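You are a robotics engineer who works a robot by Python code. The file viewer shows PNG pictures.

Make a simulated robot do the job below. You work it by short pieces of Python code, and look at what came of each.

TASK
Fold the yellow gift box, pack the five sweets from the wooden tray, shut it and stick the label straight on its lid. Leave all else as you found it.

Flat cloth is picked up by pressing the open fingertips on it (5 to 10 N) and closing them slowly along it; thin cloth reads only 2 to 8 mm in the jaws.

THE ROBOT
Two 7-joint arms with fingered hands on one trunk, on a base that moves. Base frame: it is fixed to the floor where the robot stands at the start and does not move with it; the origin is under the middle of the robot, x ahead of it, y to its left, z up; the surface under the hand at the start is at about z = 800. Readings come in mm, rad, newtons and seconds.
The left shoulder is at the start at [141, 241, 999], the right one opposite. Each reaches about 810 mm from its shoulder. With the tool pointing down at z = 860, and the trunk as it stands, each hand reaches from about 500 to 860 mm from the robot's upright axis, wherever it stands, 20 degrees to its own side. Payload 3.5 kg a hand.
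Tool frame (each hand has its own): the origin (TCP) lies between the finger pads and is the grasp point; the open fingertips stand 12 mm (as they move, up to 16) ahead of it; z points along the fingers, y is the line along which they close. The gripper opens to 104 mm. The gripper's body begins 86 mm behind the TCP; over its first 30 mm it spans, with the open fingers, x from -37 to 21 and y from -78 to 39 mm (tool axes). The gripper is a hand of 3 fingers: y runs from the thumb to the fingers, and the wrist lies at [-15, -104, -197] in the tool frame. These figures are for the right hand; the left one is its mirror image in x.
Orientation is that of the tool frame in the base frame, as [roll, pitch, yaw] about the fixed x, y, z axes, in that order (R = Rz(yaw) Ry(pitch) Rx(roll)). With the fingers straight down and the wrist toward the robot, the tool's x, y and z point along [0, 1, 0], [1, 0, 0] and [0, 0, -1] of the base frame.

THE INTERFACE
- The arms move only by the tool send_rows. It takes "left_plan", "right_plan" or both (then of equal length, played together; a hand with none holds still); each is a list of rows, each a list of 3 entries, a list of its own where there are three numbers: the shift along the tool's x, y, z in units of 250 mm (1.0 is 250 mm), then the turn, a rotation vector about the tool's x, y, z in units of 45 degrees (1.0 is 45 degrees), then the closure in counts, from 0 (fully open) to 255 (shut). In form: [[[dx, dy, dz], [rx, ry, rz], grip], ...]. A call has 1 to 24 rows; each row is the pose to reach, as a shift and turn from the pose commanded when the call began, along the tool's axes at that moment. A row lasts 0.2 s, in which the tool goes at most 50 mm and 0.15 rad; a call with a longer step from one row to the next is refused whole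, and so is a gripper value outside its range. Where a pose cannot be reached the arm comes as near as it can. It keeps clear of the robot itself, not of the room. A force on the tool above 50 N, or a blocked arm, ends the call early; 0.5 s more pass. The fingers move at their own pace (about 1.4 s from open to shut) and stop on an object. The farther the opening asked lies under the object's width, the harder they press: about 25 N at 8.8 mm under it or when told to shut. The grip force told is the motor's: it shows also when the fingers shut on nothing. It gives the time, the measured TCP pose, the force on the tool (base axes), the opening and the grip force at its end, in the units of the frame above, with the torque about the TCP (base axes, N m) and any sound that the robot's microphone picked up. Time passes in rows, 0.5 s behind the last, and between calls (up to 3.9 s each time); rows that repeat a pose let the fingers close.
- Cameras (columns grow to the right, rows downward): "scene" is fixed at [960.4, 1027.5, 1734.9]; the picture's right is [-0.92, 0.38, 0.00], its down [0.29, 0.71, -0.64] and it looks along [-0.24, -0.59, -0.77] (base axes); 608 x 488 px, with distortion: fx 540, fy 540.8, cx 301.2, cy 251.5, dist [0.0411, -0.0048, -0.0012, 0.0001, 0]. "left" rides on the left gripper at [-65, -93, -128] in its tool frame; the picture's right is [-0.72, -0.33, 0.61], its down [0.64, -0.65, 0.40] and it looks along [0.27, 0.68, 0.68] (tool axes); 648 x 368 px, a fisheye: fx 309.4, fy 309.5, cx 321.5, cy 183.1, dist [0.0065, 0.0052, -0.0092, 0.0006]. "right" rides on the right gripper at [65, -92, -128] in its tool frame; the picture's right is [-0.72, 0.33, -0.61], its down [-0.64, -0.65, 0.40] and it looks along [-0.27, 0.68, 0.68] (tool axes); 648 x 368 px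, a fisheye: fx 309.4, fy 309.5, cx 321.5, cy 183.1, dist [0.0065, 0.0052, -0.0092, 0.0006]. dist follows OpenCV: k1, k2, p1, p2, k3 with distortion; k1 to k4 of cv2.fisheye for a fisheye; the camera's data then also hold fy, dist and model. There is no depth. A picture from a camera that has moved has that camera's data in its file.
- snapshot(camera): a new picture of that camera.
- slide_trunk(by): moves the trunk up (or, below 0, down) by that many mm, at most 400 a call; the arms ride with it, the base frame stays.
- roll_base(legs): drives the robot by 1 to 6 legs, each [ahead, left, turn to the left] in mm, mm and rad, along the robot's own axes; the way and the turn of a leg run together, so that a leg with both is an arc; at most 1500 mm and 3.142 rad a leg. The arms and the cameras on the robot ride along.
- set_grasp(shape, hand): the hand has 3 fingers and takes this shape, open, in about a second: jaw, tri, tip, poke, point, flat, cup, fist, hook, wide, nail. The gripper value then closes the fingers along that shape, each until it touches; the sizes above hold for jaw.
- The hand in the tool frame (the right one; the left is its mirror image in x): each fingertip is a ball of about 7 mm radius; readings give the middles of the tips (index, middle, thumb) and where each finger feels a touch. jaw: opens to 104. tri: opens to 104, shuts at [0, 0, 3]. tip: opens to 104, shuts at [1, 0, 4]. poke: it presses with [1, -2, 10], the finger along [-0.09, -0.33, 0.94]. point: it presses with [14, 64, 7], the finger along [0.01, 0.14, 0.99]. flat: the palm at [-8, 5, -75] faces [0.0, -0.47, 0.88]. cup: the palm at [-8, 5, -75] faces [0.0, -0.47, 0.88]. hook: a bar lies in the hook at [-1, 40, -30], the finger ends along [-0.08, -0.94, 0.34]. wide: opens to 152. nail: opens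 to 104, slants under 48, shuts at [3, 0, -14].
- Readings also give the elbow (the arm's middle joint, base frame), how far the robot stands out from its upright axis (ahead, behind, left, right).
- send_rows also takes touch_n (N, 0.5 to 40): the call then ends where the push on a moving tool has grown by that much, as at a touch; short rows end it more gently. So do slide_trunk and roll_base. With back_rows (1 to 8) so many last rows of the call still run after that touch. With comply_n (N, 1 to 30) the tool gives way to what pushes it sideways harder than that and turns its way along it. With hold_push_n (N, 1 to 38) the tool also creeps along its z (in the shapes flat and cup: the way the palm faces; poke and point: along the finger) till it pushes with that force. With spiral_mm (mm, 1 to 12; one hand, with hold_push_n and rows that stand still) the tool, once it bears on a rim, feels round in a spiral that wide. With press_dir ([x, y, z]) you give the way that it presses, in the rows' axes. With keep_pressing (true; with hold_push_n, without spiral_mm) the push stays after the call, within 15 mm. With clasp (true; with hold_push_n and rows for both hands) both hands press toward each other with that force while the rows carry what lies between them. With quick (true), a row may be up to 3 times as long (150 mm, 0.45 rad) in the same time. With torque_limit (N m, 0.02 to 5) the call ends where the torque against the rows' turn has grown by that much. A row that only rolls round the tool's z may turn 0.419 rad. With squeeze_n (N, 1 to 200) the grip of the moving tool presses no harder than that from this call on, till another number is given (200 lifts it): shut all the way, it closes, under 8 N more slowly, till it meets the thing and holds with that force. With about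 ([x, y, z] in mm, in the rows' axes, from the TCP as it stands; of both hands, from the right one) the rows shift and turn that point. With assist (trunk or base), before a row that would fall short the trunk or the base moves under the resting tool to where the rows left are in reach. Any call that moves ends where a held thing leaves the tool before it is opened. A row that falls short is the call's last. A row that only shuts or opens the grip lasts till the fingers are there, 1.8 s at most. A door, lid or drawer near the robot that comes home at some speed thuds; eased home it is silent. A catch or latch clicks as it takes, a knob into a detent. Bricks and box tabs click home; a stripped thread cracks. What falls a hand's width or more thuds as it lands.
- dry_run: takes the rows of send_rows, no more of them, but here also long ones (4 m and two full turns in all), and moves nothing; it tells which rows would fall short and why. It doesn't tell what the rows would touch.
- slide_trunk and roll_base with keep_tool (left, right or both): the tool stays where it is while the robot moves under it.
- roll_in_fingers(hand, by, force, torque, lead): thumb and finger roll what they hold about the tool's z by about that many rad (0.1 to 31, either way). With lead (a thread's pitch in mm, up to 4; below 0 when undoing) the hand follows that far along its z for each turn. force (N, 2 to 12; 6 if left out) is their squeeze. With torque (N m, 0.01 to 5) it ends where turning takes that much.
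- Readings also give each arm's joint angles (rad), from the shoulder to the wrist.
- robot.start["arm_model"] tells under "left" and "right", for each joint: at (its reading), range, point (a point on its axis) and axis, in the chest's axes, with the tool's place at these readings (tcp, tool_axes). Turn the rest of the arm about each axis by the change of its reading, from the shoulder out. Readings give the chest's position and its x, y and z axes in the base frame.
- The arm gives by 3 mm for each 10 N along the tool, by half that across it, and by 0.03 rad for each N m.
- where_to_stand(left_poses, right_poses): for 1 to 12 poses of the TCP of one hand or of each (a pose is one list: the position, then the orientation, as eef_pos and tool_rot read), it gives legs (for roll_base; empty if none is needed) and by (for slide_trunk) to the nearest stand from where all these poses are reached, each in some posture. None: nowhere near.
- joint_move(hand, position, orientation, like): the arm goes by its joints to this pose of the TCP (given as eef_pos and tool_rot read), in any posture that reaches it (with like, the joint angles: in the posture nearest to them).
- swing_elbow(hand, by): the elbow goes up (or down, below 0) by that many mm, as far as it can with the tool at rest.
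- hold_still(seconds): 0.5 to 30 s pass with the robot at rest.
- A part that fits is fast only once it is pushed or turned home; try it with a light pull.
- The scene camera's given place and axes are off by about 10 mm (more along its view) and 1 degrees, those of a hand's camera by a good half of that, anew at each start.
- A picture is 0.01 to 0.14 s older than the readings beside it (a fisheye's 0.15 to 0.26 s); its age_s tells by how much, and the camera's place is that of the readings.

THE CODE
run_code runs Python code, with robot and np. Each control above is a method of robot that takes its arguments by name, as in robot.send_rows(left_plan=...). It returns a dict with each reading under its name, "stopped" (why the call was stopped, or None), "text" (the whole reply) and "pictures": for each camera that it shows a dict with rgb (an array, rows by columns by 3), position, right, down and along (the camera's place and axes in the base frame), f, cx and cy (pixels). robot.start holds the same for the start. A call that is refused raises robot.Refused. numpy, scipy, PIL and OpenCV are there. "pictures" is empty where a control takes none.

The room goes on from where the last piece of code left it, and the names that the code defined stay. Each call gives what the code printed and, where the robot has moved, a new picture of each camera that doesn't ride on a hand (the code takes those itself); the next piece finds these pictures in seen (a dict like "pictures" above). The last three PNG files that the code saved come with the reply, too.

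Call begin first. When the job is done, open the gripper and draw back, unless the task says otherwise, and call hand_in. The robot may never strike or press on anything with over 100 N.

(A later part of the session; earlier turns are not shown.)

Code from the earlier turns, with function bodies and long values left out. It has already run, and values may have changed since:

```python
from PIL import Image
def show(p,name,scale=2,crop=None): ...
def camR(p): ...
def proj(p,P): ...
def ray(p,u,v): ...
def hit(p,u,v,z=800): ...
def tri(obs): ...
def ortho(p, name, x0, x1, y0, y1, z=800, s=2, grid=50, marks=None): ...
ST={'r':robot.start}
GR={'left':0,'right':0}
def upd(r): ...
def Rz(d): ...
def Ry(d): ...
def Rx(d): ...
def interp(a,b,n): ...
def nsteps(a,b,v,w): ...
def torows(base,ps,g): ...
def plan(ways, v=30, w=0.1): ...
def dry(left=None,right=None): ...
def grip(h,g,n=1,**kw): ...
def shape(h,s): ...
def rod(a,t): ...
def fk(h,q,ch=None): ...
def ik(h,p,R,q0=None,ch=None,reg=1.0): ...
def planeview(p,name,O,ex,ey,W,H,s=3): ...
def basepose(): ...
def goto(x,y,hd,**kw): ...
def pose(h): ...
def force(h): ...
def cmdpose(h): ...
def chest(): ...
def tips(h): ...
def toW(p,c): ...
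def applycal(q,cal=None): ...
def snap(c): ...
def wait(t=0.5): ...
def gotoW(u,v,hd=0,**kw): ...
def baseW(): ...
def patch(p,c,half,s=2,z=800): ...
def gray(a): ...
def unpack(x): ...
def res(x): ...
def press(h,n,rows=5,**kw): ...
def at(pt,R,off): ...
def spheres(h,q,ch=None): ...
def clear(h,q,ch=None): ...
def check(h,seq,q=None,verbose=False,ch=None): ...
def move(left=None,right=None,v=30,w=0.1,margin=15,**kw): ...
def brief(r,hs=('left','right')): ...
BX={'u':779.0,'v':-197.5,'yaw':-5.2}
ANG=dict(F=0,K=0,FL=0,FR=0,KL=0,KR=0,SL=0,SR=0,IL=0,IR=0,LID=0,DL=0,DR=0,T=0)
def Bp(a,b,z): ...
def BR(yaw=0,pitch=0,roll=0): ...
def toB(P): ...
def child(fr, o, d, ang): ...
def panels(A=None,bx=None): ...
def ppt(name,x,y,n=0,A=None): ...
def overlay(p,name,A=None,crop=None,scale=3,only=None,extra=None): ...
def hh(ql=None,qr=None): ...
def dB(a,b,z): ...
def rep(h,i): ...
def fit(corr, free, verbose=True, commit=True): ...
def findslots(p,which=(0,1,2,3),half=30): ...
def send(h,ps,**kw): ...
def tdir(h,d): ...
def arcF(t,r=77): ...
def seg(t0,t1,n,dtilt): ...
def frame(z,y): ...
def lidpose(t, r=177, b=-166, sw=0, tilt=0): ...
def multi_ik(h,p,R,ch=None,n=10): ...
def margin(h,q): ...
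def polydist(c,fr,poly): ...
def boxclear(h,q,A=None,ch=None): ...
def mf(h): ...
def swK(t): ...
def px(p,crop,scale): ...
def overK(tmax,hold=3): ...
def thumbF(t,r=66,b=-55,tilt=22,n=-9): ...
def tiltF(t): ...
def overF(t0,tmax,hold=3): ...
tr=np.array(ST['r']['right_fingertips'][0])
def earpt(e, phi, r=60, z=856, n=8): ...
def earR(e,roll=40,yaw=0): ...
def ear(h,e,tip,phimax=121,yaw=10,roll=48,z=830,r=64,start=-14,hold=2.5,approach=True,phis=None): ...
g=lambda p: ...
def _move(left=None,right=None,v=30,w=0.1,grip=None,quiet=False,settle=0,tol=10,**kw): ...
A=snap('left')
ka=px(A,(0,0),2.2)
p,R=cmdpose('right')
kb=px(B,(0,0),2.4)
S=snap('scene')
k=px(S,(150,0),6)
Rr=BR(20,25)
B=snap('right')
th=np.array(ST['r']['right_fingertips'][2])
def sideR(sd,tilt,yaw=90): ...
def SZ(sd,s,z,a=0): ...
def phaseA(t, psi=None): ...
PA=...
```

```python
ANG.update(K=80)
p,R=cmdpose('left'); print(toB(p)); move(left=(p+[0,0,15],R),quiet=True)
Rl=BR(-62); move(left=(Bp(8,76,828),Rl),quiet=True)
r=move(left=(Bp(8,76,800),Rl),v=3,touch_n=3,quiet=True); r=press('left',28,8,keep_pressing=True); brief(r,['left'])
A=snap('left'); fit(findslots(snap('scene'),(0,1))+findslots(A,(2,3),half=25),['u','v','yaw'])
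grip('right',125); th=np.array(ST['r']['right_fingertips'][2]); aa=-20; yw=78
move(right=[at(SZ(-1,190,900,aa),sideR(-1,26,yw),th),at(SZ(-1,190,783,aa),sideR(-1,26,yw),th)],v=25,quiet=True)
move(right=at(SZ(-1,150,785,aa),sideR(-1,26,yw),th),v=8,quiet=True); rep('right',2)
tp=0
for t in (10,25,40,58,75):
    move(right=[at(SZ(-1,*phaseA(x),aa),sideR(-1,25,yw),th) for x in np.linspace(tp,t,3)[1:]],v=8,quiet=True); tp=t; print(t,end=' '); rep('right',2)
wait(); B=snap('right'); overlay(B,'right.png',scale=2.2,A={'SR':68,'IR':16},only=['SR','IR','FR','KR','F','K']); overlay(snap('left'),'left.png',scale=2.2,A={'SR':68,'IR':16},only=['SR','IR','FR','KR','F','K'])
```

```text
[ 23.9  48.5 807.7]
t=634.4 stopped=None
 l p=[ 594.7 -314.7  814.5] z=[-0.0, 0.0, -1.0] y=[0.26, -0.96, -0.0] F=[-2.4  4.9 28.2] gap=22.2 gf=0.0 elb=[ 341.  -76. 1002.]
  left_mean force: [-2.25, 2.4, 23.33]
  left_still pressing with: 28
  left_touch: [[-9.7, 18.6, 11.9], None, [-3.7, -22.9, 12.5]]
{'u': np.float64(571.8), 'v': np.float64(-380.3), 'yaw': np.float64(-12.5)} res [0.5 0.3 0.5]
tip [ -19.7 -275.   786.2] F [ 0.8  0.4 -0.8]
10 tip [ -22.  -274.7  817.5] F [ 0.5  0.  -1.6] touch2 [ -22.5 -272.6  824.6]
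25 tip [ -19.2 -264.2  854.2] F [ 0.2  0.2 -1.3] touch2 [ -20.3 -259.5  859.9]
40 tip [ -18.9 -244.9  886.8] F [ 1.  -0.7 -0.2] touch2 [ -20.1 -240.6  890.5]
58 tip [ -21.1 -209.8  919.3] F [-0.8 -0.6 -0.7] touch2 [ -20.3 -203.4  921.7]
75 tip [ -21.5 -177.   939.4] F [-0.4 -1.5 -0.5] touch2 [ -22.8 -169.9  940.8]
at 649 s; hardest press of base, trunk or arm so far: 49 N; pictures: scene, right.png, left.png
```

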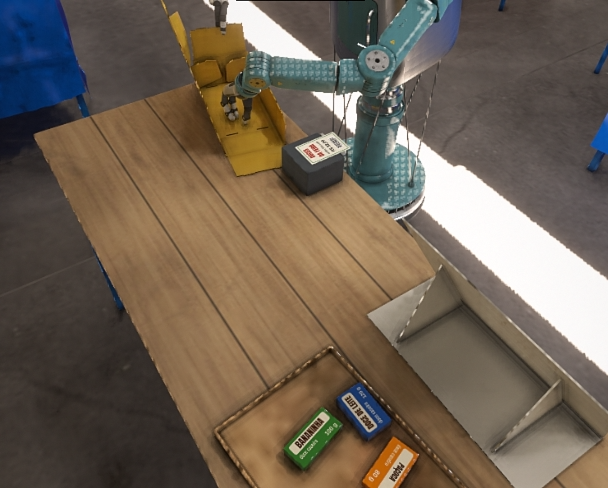

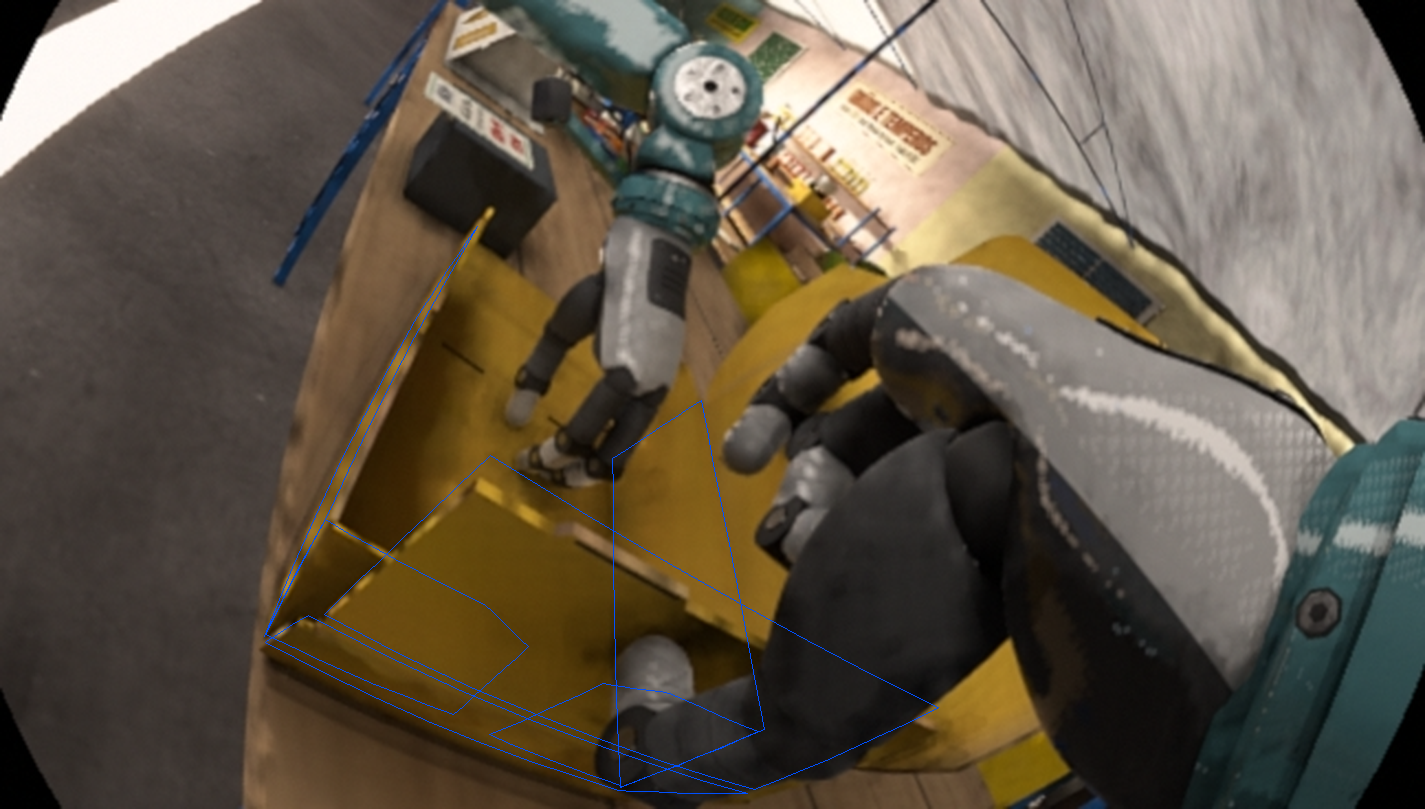

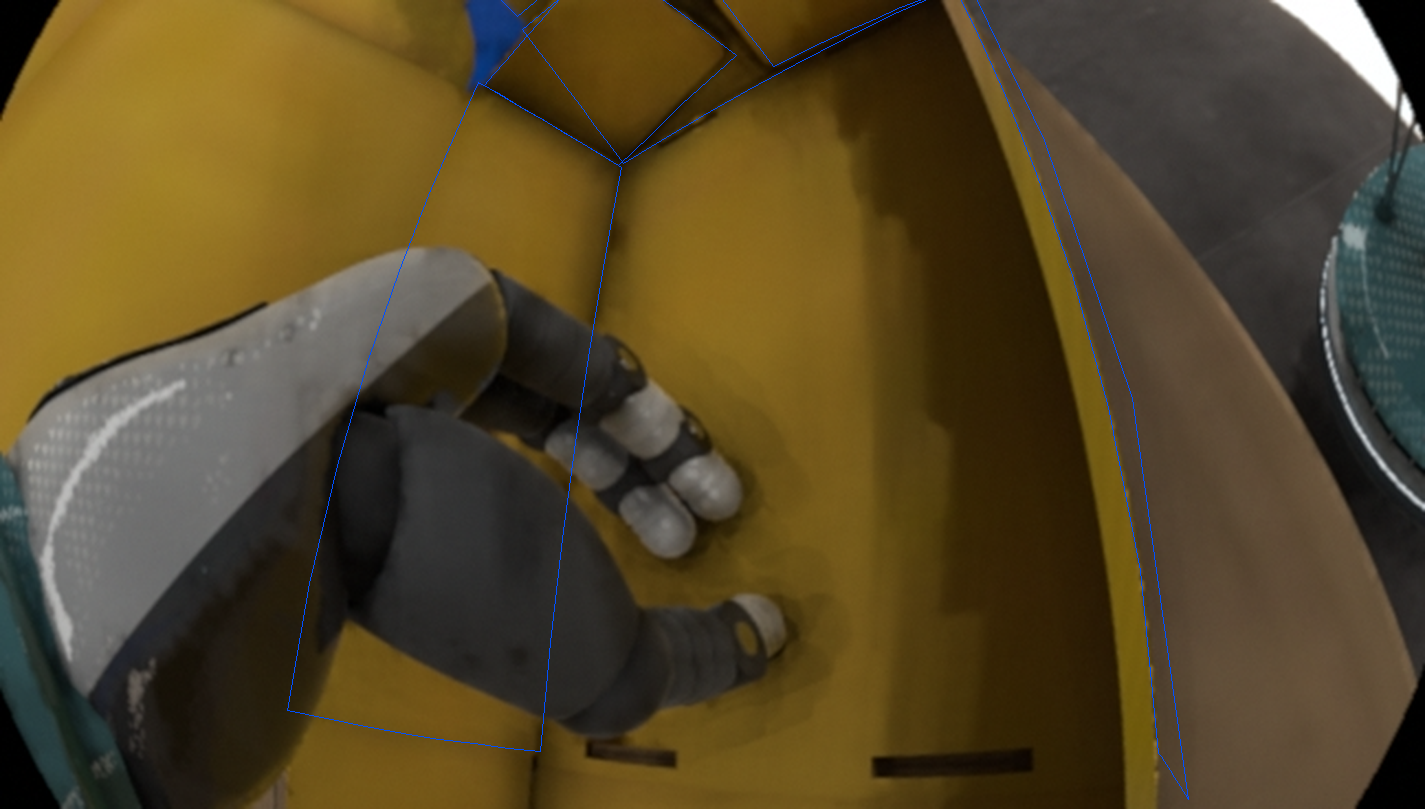

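```python
ANG.update(F=89)
move(right=[at(SZ(-1,*phaseA(x),aa),sideR(-1,24,yw),th) for x in (82,88)],v=8,quiet=True); rep('right',2)
ims=[]
for ps,tl_ in((10,23),(25,21),(42,18)):
    move(right=at(SZ(-1,*phaseA(0,ps),aa),sideR(-1,tl_,yw),th),v=5,quiet=True); print(ps,mf('right')@Rz(BX['yaw']),end=' '); rep('right',2)
    ims.append(overlay(snap('scene'),None,crop=(175,15,275,115),scale=5,A={'SR':90,'IR':ps},only=['SR','IR','FR','KR']))
    if np.linalg.norm(force('right'))>9: break
Image.fromarray(np.hstack(ims)).save('a.png')
B=snap('right'); overlay(B,'right.png',scale=2.2,A={'SR':90,'IR':ps},only=['SR','IR','FR','KR','F','K']); overlay(snap('left'),'left.png',scale=3,crop=(150,0,520,150),A={'SR':90,'IR':ps},only=['SR','IR','FR','KR','F','K'])
```

```text
tip [ -20.9 -140.9  947.8] F [ 0.2 -0.2  0.2] touch2 [ -24.9 -134.6  942.8]
10 [ 0.2 -0.6  0.2] tip [ -22.2 -123.7  942.6] F [ 0.6 -1.3  0.3] touch2 [ -27.4 -116.9  936. ]
25 [ 0.5 -1.3  0.6] tip [ -22.4 -102.3  942.6] F [-0.3 -1.   2.1] touch2 [-28.  -95.7 936.4]
42 [-1.  -2.   1.1] tip [-20.2 -91.9 932. ] F [-0.9 -1.2  0.5] touch2 [-20.  -85.2 925.2]
at 656 s; hardest press of base, trunk or arm so far: 49 N; pictures: scene, a.png, right.png, left.png
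```

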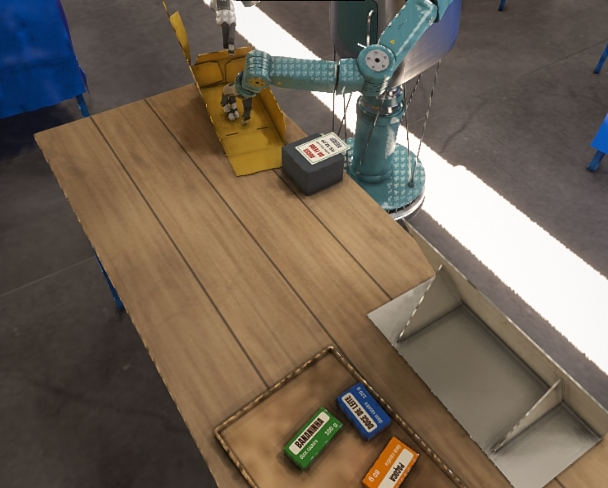

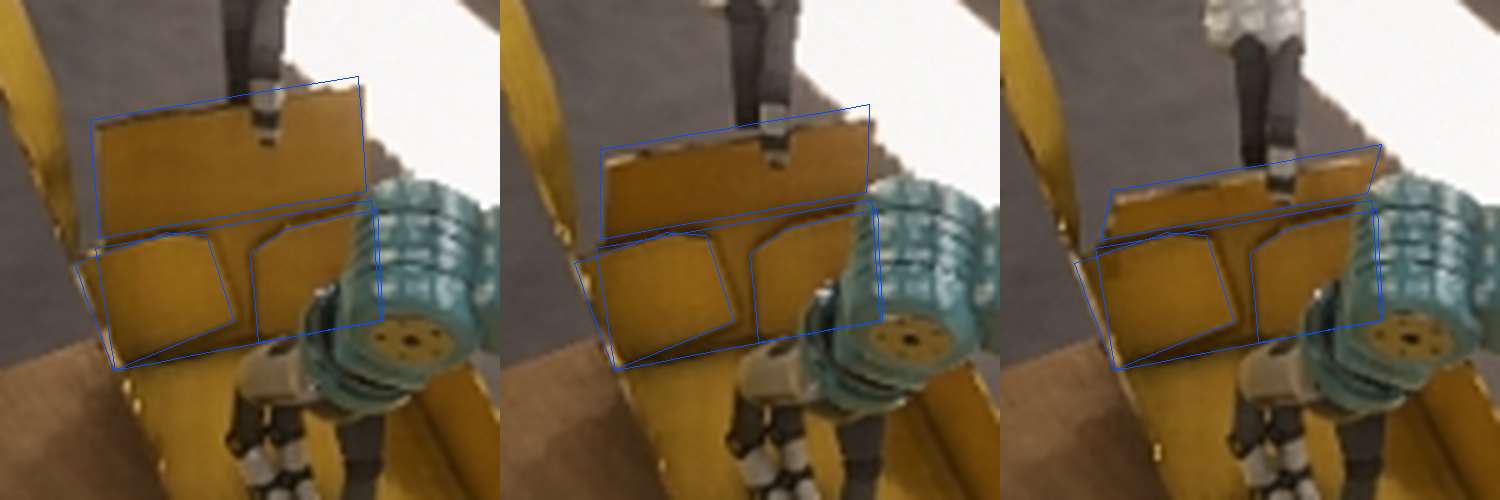

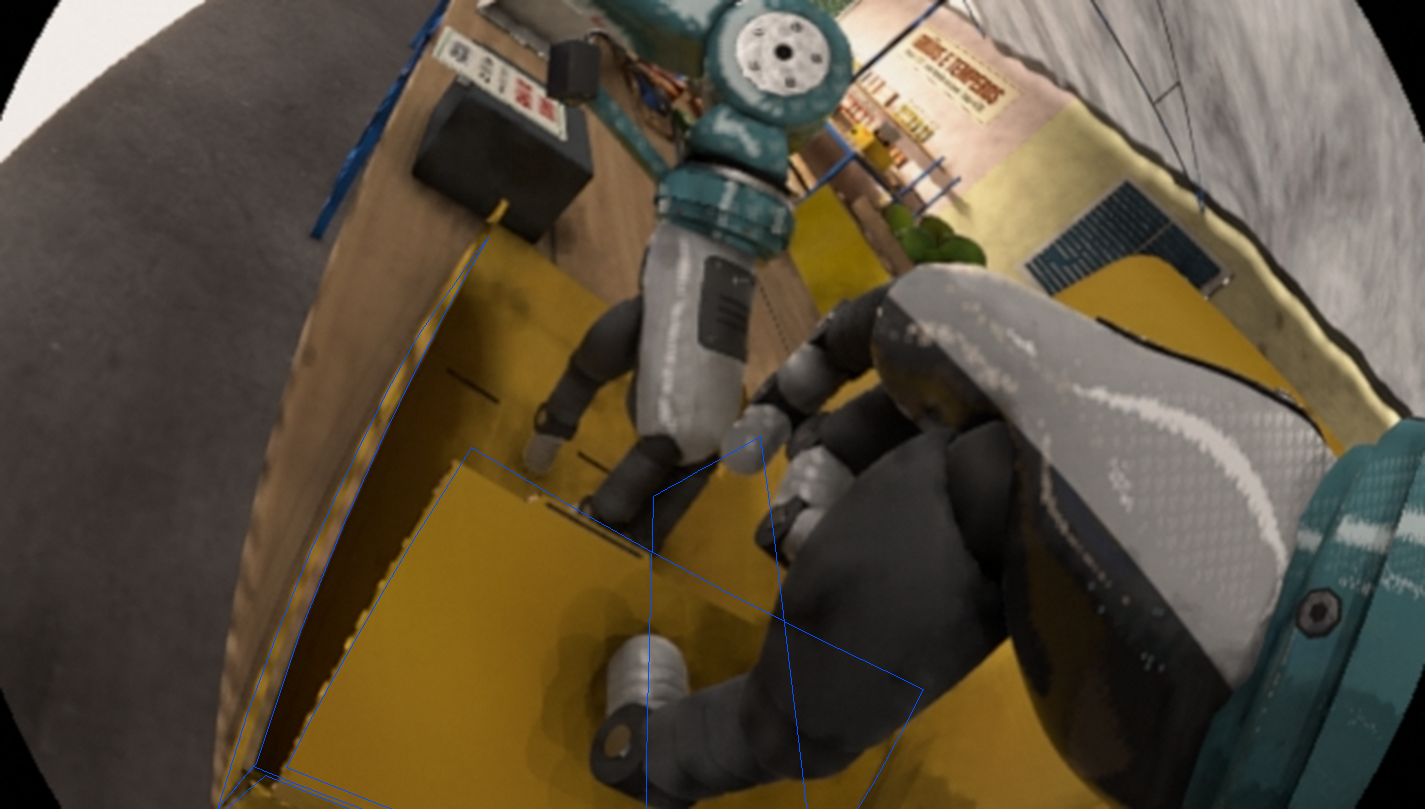

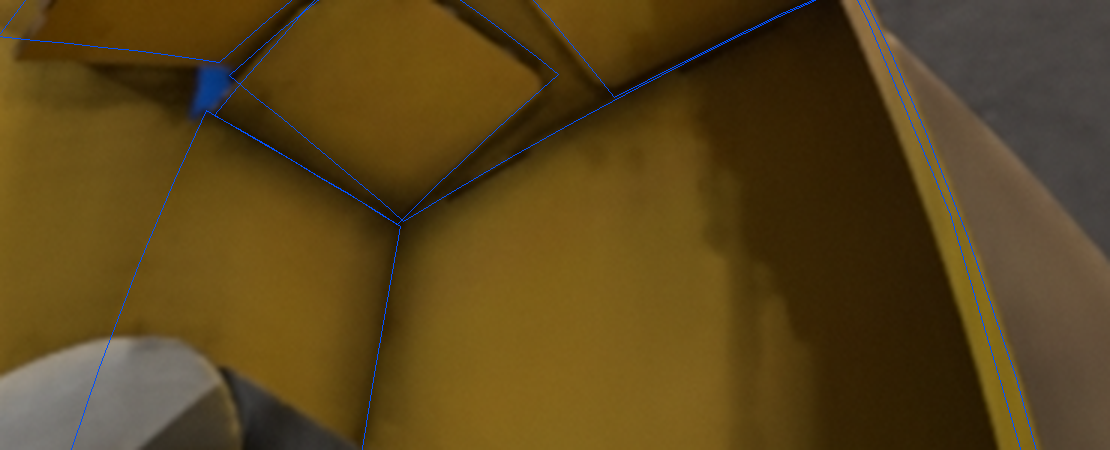

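```python
for ps,tl_ in((60,13),(80,7),(96,0)):
    move(right=at(SZ(-1,*phaseA(0,ps),aa),sideR(-1,tl_,yw),th),v=5,quiet=True); print(ps,mf('right')@Rz(BX['yaw']),end=' '); rep('right',2); rep('left',0)
    if np.linalg.norm(force('right'))>9: break
wait(2); S1=snap('scene')
move(right=[at(SZ(-1,*phaseA(0,60),aa),sideR(-1,10,yw),th),at(SZ(-1,-20,950,aa),sideR(-1,12,yw),th),at(SZ(-1,50,985,aa),sideR(-1,12,yw),th),at(SZ(-1,130,985,aa-20),sideR(-1,5,55),th)],v=10,quiet=True); wait(1)
S=snap('scene'); B=snap('right')
Image.fromarray(np.hstack([overlay(S1,None,crop=(175,15,275,115),scale=7,A={'SR':90,'IR':100},only=['SR','IR','FR','KR']),overlay(S,None,crop=(175,15,275,115),scale=7,A={'SR':60,'IR':70},only=['SR','IR','FR','KR'])])).save('a.png')
overlay(B,'right.png',scale=2.3,A={'SR':60,'IR':70},only=['SR','IR','FR','KR','F','K','DR'])
```

```text
60 [ 0.7 -0.9  1.3] tip [-22.  -74.9 919.9] F [ 0.3 -1.5  1. ] touch2 [-17.  -69.6 912.6]
tip [ 13.3  49.8 810.5] F [-2.9  3.7 28.6] touch0 [  9.   46.6 802.7] touch2 [ -3.8  87.3 802.8]
80 [-0.3 -1.1  1.4] tip [-21.4 -64.3 903.4] F [-0.3 -0.7  1. ] touch2 [-16.3 -60.2 895.6]
tip [ 12.6  49.5 810.3] F [-1.5  3.  28.9] touch0 [  9.6  48.2 802.5] touch2 [ -4.   87.2 802.4]
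96 [1.3 0.3 2.7] tip [-23.5 -62.2 883.5] F [1.  0.4 2.3] touch2 [-18.2 -59.1 874. ]
tip [ 10.8  50.8 810.8] F [-1.6  2.5 28.2] touch0 [  8.6  47.9 803.3] touch2 [ -4.9  86.6 802.5]
at 672 s; hardest press of base, trunk or arm so far: 49 N; pictures: scene, a.png, right.png
```

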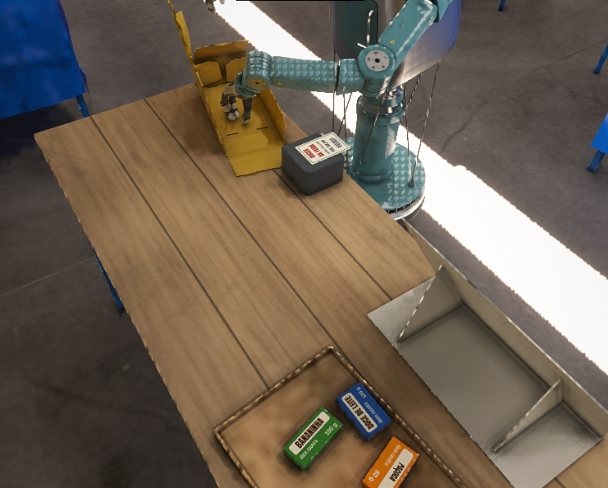

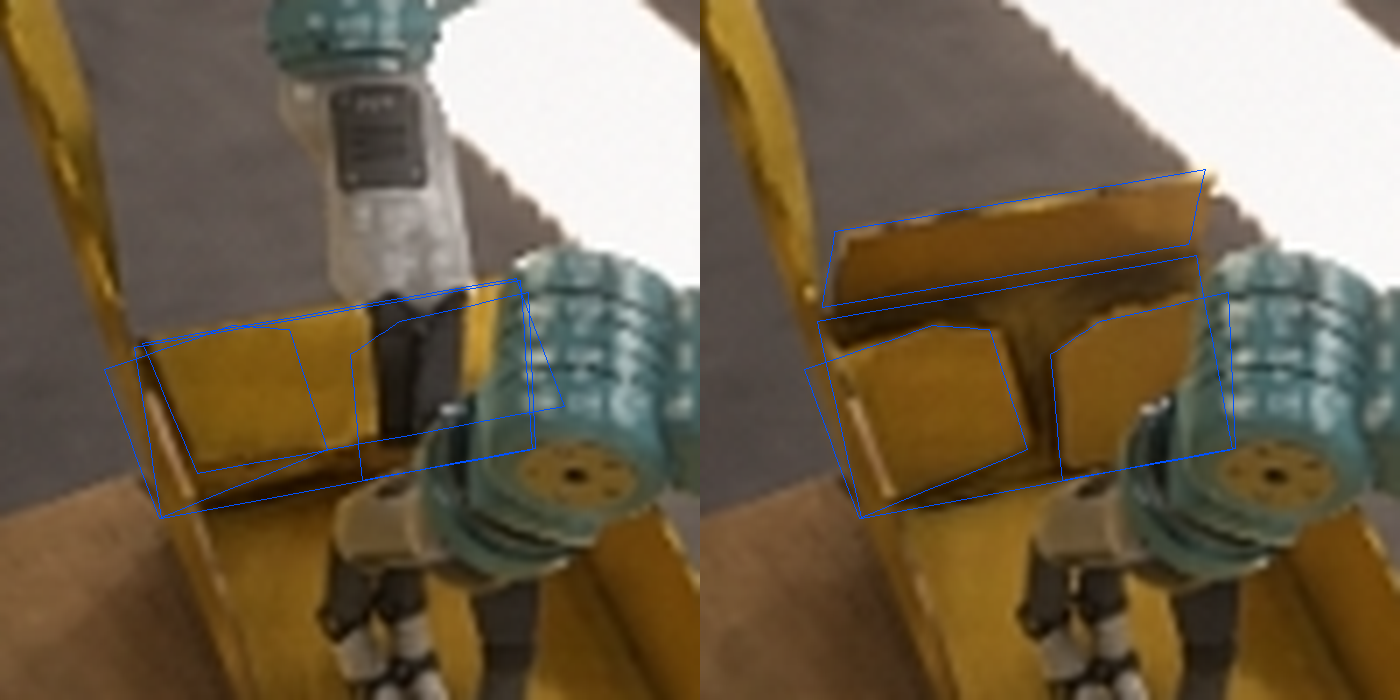

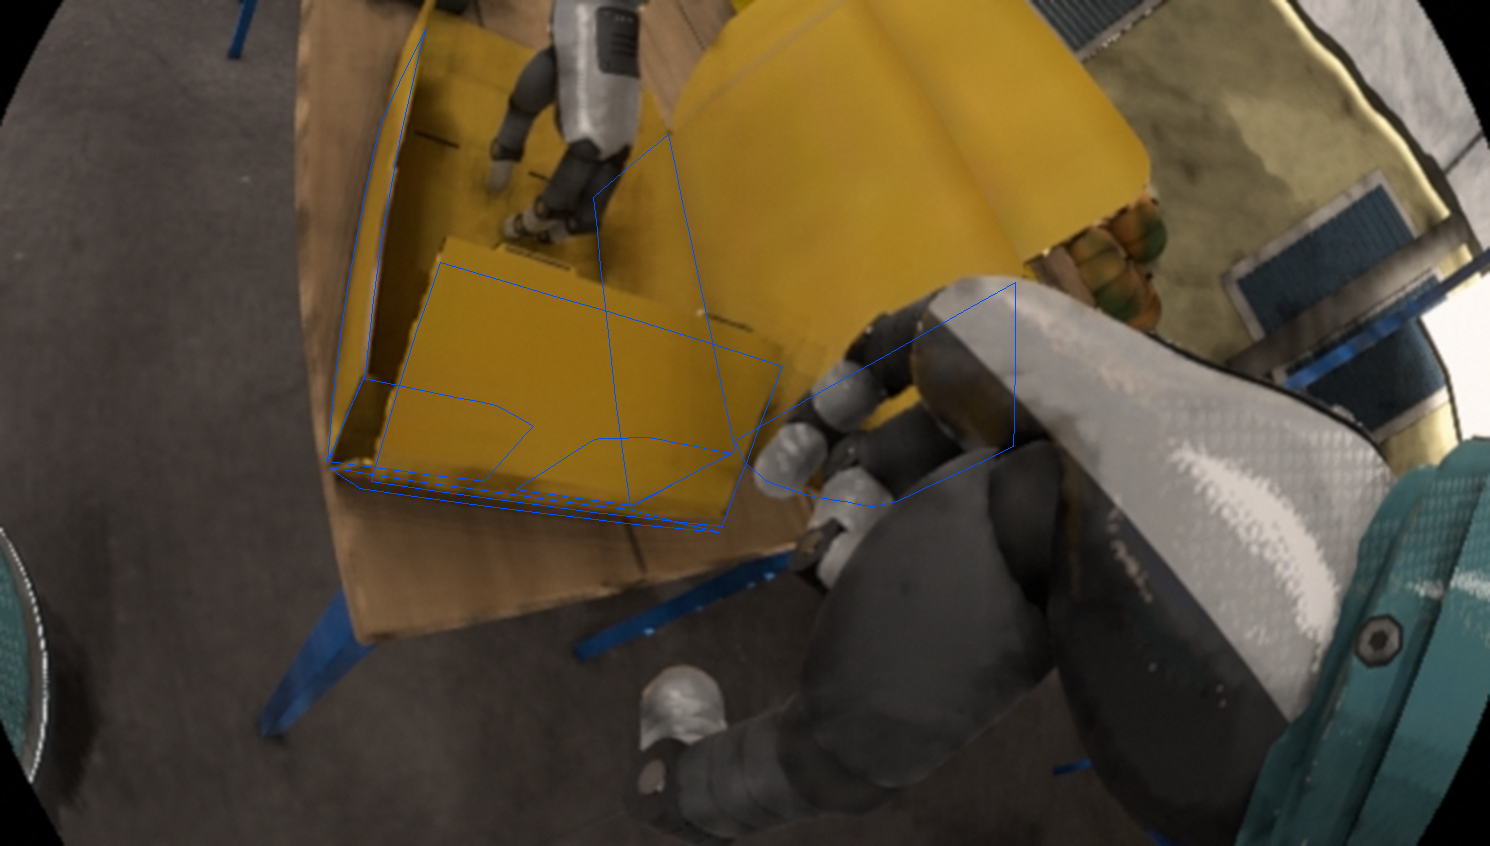

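```python
kb=px(B,(0,0),2.3); ANG.update(SR=62,IR=70)
fit([kb('IR',78,-76,446,238),kb('IR',78,76,788,340),kb('IR',0,-79,374,463)],['SR','IR'],commit=False); fit([kb('IR',78,76,446,238),kb('IR',78,-76,788,340),kb('IR',0,79,374,463)],['SR','IR'],commit=False)
ANG.update(SR=64,IR=68)
p,R=cmdpose('right'); move(right=(p+dB(-10,-30,15),R),quiet=True)
shape('right','jaw'); grip('right',120)
P,R=lidpose(80,r=195,b=-165,sw=-10)
move(right=[(P+dB(0,-70,0),R)],v=20,quiet=True); move(right=(P,R),v=8,quiet=True)
move(right=[lidpose(t,r=195,b=-165,sw=-10) for t in (90,98,104)],v=6,quiet=True); rep('right',0); wait(1)
move(right=[lidpose(t,r=195,b=-165,sw=-10) for t in (98,90)],v=6,quiet=True); wait(1); rep('right',0)
P,R=lidpose(90,r=195,b=-165,sw=-10); move(right=(P+dB(0,-70,0),R),v=15,quiet=True)
move(right=at(SZ(-1,100,985,-30),sideR(-1,15,70),[0,0,0]),v=20,quiet=True); wait()
B=snap('right'); overlay(B,'right.png',scale=2.3,A={'K':90},only=['SR','IR','FR','KR','F','K','DR','LID'])
overlay(snap('scene'),'a.png',crop=(160,0,300,140),scale=6,A={'K':90},only=['SR','IR','FR','KR','F','K','LID'])
```

```text
{'SR': np.float64(65.9), 'IR': np.float64(63.0)} res [0.5 3.6 2.8]
{'SR': np.float64(228.0), 'IR': np.float64(-29.7)} res [ 74.6 199.2  82.1]
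tip [  71.1 -160.3 1002.1] F [ 3.  -2.  -1.7] touch0 [  65.5 -159.2 1001.2]
tip [ 116.5 -159.8 1003.5] F [-0.9 -0.3  0.8]
at 695 s; hardest press of base, trunk or arm so far: 49 N; pictures: scene, right.png, a.png
```

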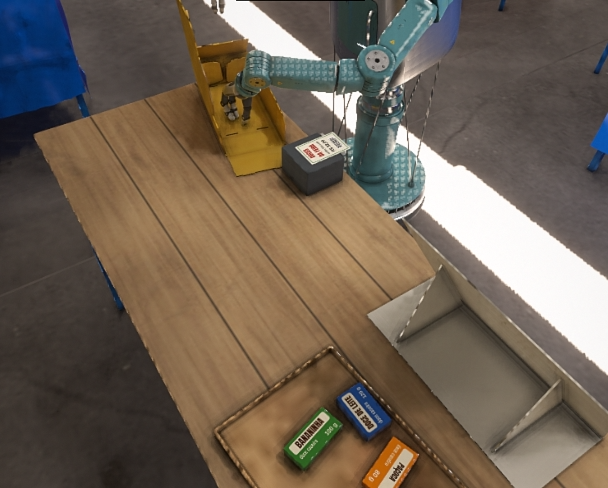

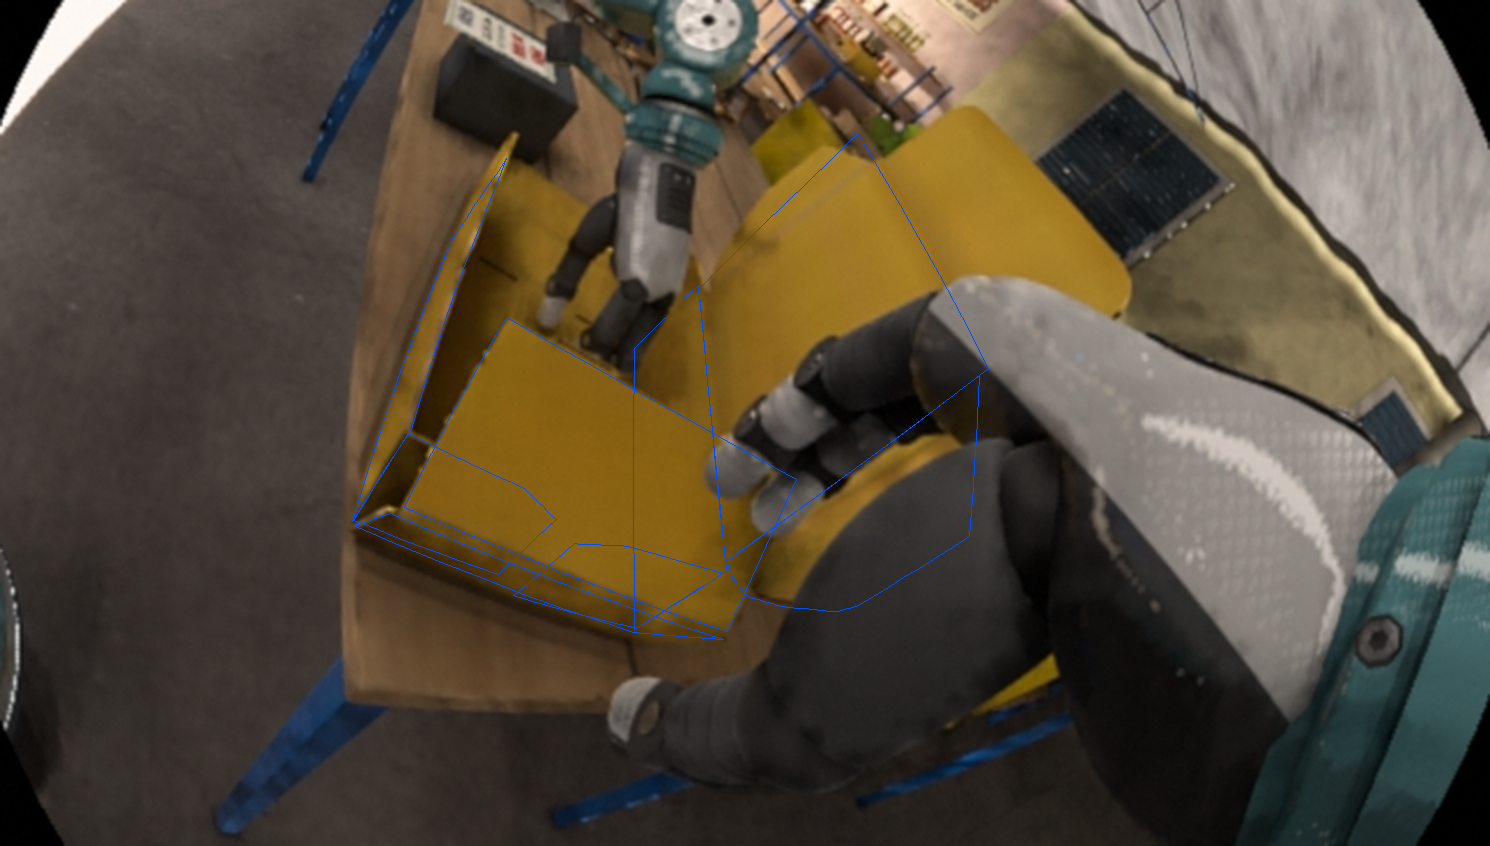

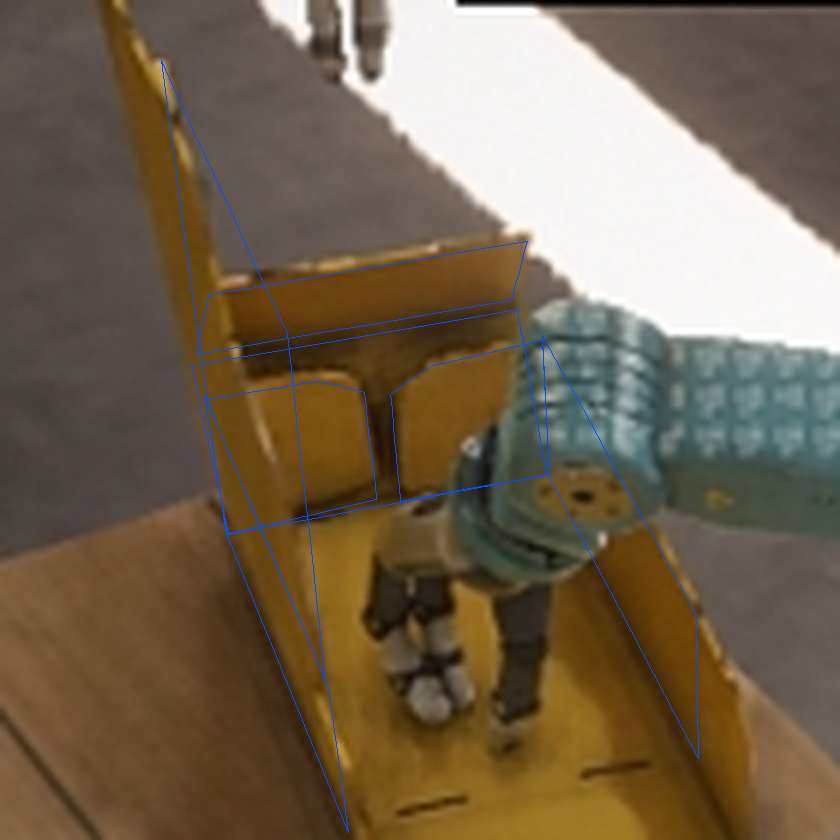

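```python
ANG.update(K=87)
def pinchpose(sd,Pf,Pt,a=0,yaw=90):
    Pf=np.array(Pf,float); Pt=np.array(Pt,float); d=Pf-Pt; dist=np.linalg.norm(d); tilt=np.degrees(np.arctan2(d[1],-d[0]))
    R=sideR(sd,tilt,yaw); m=(Pf+Pt)/2; P=SZ(sd,m[0],m[1],a)-R[:,2]*3.2
    return (P,R),float(np.clip((118-dist)/0.42,0,255))
def fingB(ps,r=55):
    q=np.radians(ps); s0=np.interp(ps,[60,180],[-4,-6]); z0=np.interp(ps,[60,180],[882,879])
    return (s0-r*np.sin(q)+8*np.cos(q), z0+r*np.cos(q)+8*np.sin(q))
def thumbB(ps): return (8.0,np.interp(ps,[70,90,120,150,180],[862,860,852,840,828]))
def runB(h,sd,pss,a=0,yaw=90,**kw):
    rows=[pinchpose(sd,fingB(x),thumbB(x),a,yaw) for x in pss]
    pl=torows(cmdpose(h),[x[0] for x in rows],[x[1] for x in rows])
    d=robot.dry_run(**{h+'_plan':pl})
    if 'every row is in reach' not in d['text']: raise RuntimeError(d['text'])
    r=upd(robot.send_rows(**{h+'_plan':pl},**kw)); GR[h]=rows[-1][1]
    print(pss[-1],r['stopped'],'gap',r[h+'_finger_gap'],'gf',r[h+'_grasp_force'],[ (k,r[k]) for k in r if 'sound' in k or 'heard' in k]); rep(h,0); return r
(P,R),g=pinchpose(-1,fingB(70),thumbB(70),-5,85); print(g); grip('right',g)
move(right=[(P+dB(0,-90,55),R),(P+dB(0,-70,36),R)],v=15,quiet=True); rep('right',0)
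move(right=(P,R),v=5,quiet=True); rep('right',0)
for seg_ in (np.linspace(70,95,8)[1:],np.linspace(95,122,9)[1:],np.linspace(122,148,9)[1:]):
    r=runB('right',-1,seg_,-5,85,squeeze_n=15)
    if r['stopped'] or np.linalg.norm(force('right'))>9: break
overlay(snap('scene'),'a.png',crop=(175,15,275,115),scale=7,A={'SR':90,'IR':seg_[-1]},only=['SR','IR'])
overlay(snap('right'),'right.png',scale=2.2,A={'SR':90,'IR':seg_[-1]},only=['SR','IR','F','K']); overlay(snap('left'),'left.png',scale=3,crop=(150,0,520,150),A={'SR':90,'IR':seg_[-1]},only=['SR','IR','F','K'])
```

```text
98.71829325564039
tip [  -6.7 -138.4  943.5] F [-0.1  0.6  0.3]
tip [ -6.8 -71.9 908.9] F [-0.4 -2.4  1.1] touch1 [  4.9 -68.1 902.4] touch2 [  -7.9 -130.7  860.7]
95.0 None gap 61.4 gf 4.5 []
tip [ -7.9 -64.6 883. ] F [ 0.1 -4.6  5. ] touch1 [ 11.5 -63.7 875.2] touch2 [  -8.3 -130.8  857.8]
122.0 None gap 56.0 gf 5.2 []
tip [ -9.4 -65.8 859.6] F [-1. -3.  4.] touch1 [ 11.3 -66.4 852.5] touch2 [  -8.6 -129.6  853.1]
148.0 None gap 39.4 gf 5.9 []
tip [ -8.9 -83.5 839.5] F [-1.7 -5.6  6.7] touch0 [ -8.1 -89.1 835.8] touch1 [ 10.7 -87.1 833.1] touch2 [  -6.4 -128.5  844.1]
at 708 s; hardest press of base, trunk or arm so far: 49 N; pictures: scene, a.png, right.png, left.png
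```

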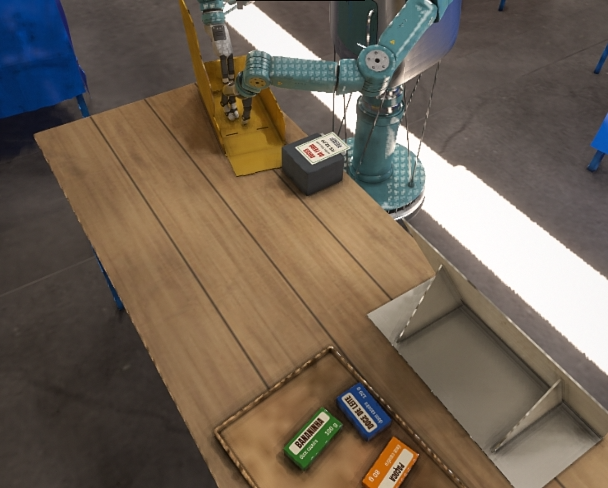

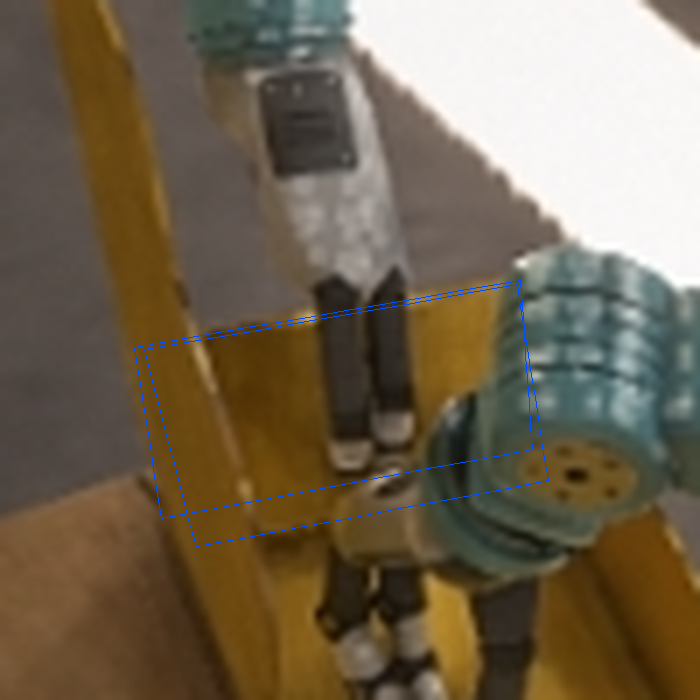

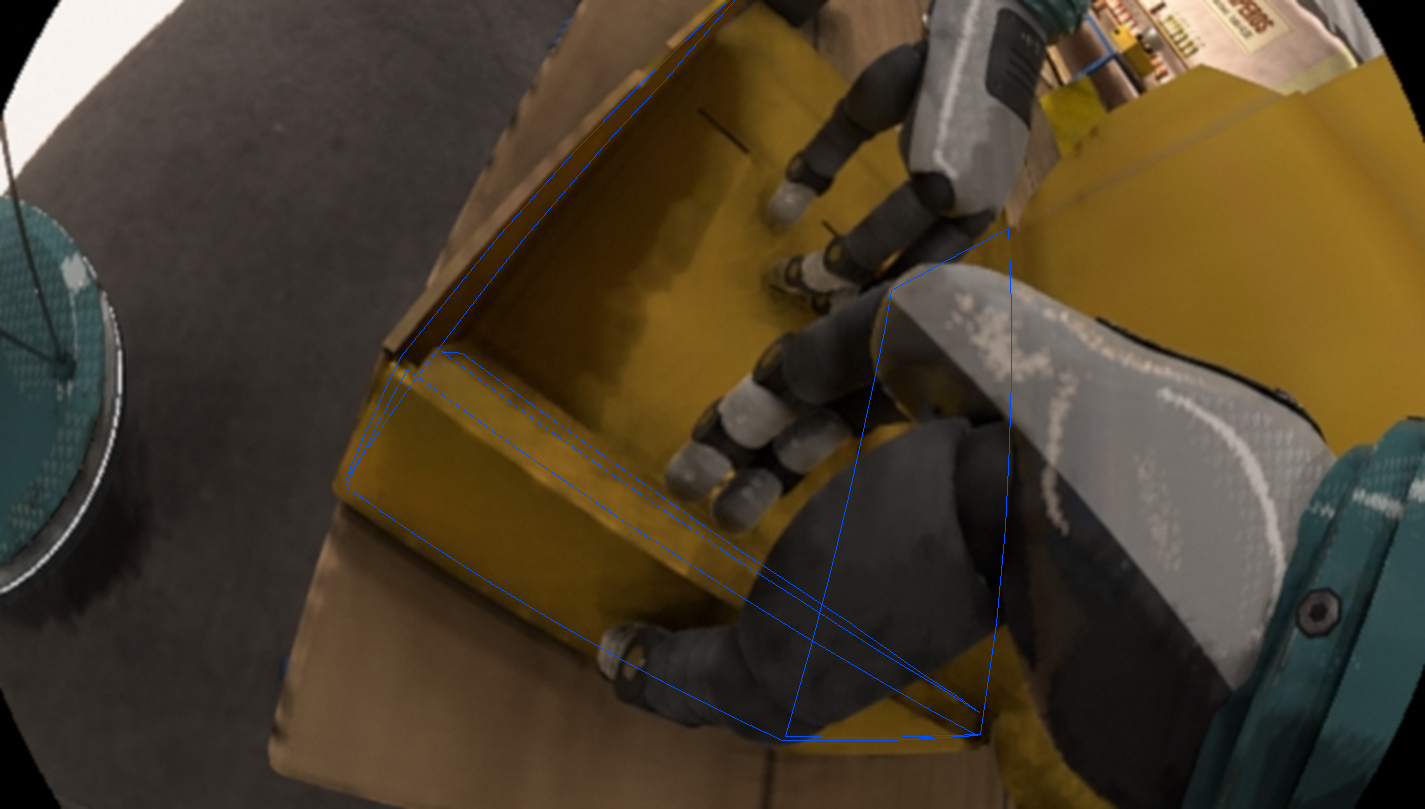

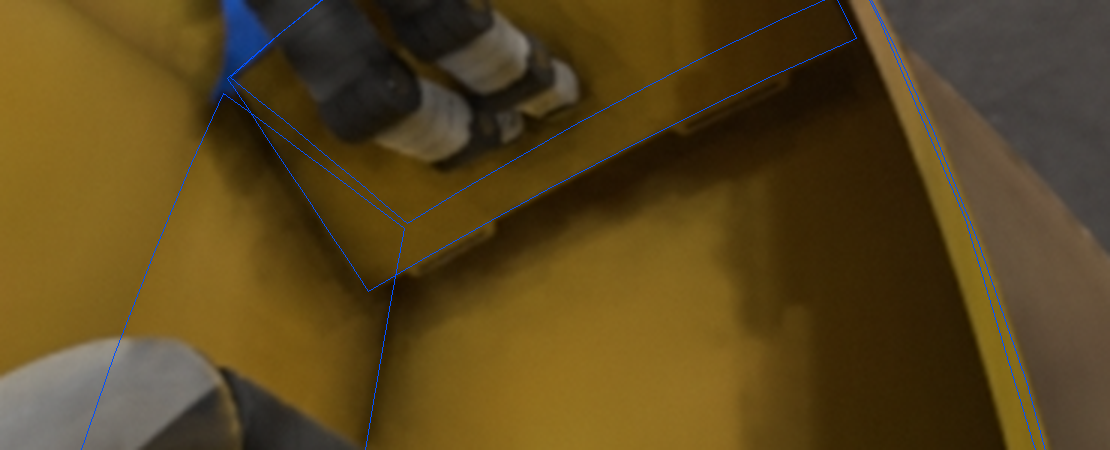

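```python
def thumbB(ps): return (9.5,np.interp(ps,[70,90,120,150,180],[862,860,852,840,828]))
for seg_ in (np.linspace(148,165,7)[1:],np.linspace(165,180,7)[1:]):
    r=runB('right',-1,seg_,-5,85,squeeze_n=15)
    if r['stopped'] or np.linalg.norm(force('right'))>14: break
print(r['text'])
overlay(snap('right'),'right.png',scale=2.2,A={'SR':90,'IR':seg_[-1]},only=['SR','IR','F','K']); overlay(snap('left'),'left.png',scale=3,crop=(150,0,520,150),A={'SR':90,'IR':seg_[-1]},only=['SR','IR','F','K'])
```

```text
165.0 None gap 29.4 gf 11.1 []
tip [  -7.4 -100.2  833.8] F [-1.  -9.   8.8] touch0 [  -8.1 -106.2  830.7] touch2 [  -5.7 -129.2  838.2]
180.0 None gap 26.5 gf 15.1 []
tip [ -10.5 -102.4  834.2] F [ 3.1  1.1 15. ] touch0 [  -9.6 -107.   831.3] touch1 [   9.5 -105.7  826.9] touch2 [  -6.2 -130.5  838.4]
time: 711.1
left_eef_pos: [641.8, -205.9, 814.8]
left_tool_rot: [3.138, -0.004, 0.443]
left_contact_force: [-1.8, 1.1, 29.4]
left_still pressing with: 28
left_ft_torque: [0.3, 0.32, -0.02]
left_finger_gap: 24.9
left_grasp_force: 0.0
left_shape: jaw
left_fingertips: [[-6.0, 18.1, 3.9], [10.5, 18.9, 4.5], [-0.3, -18.7, 2.5]]
left_touch: [[-10.5, 17.9, 12.5], -, [-3.3, -22.1, 11.3]]
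left_joint angles: [1.379, 0.45, -1.119, 1.154, 1.571, -1.164, -0.789]
left_elbow: [346.0, -15.5, 1000.9]
right_eef_pos: [619.6, -390.4, 837.5]
right_tool_rot: [-2.983, 0.001, 3.008]
right_contact_force: [3.1, 1.0, 15.0]
right_ft_torque: [0.11, -0.08, 0.02]
right_finger_gap: 26.5
right_grasp_force: 15.1
right_shape: jaw
right_fingertips: [[6.1, 15.1, 0.9], [-10.4, 18.5, 3.0], [-1.1, -18.2, 1.1]]
right_touch: [[4.8, 11.2, 4.5], [-14.1, 14.9, 8.4], [-0.7, -12.8, 1.1]]
right_joint angles: [1.192, 0.307, -0.798, 1.457, 1.1, -1.534, -0.436]
right_elbow: [456.9, -665.3, 952.7]
right joints allow a turn about the tool's z of: [1.571, -1.047]
trunk travel left (down, up): [-202.0, 552.0]
robot x, y, heading: [54.9, -426.7, 0.189]
stands out: [663.0, 240.0, 425.0, 388.0]
chest position: [130.3, -409.7, 1107.6]
chest axes: [[0.9595, 0.1799, -0.2167], [-0.1842, 0.9829, 0.0001], [0.213, 0.0398, 0.9762]]
hardest press of base, trunk or arm so far: 49 N
stops so far: 1
at 711 s; hardest press of base, trunk or arm so far: 49 N; pictures: scene, right.png, left.png
```

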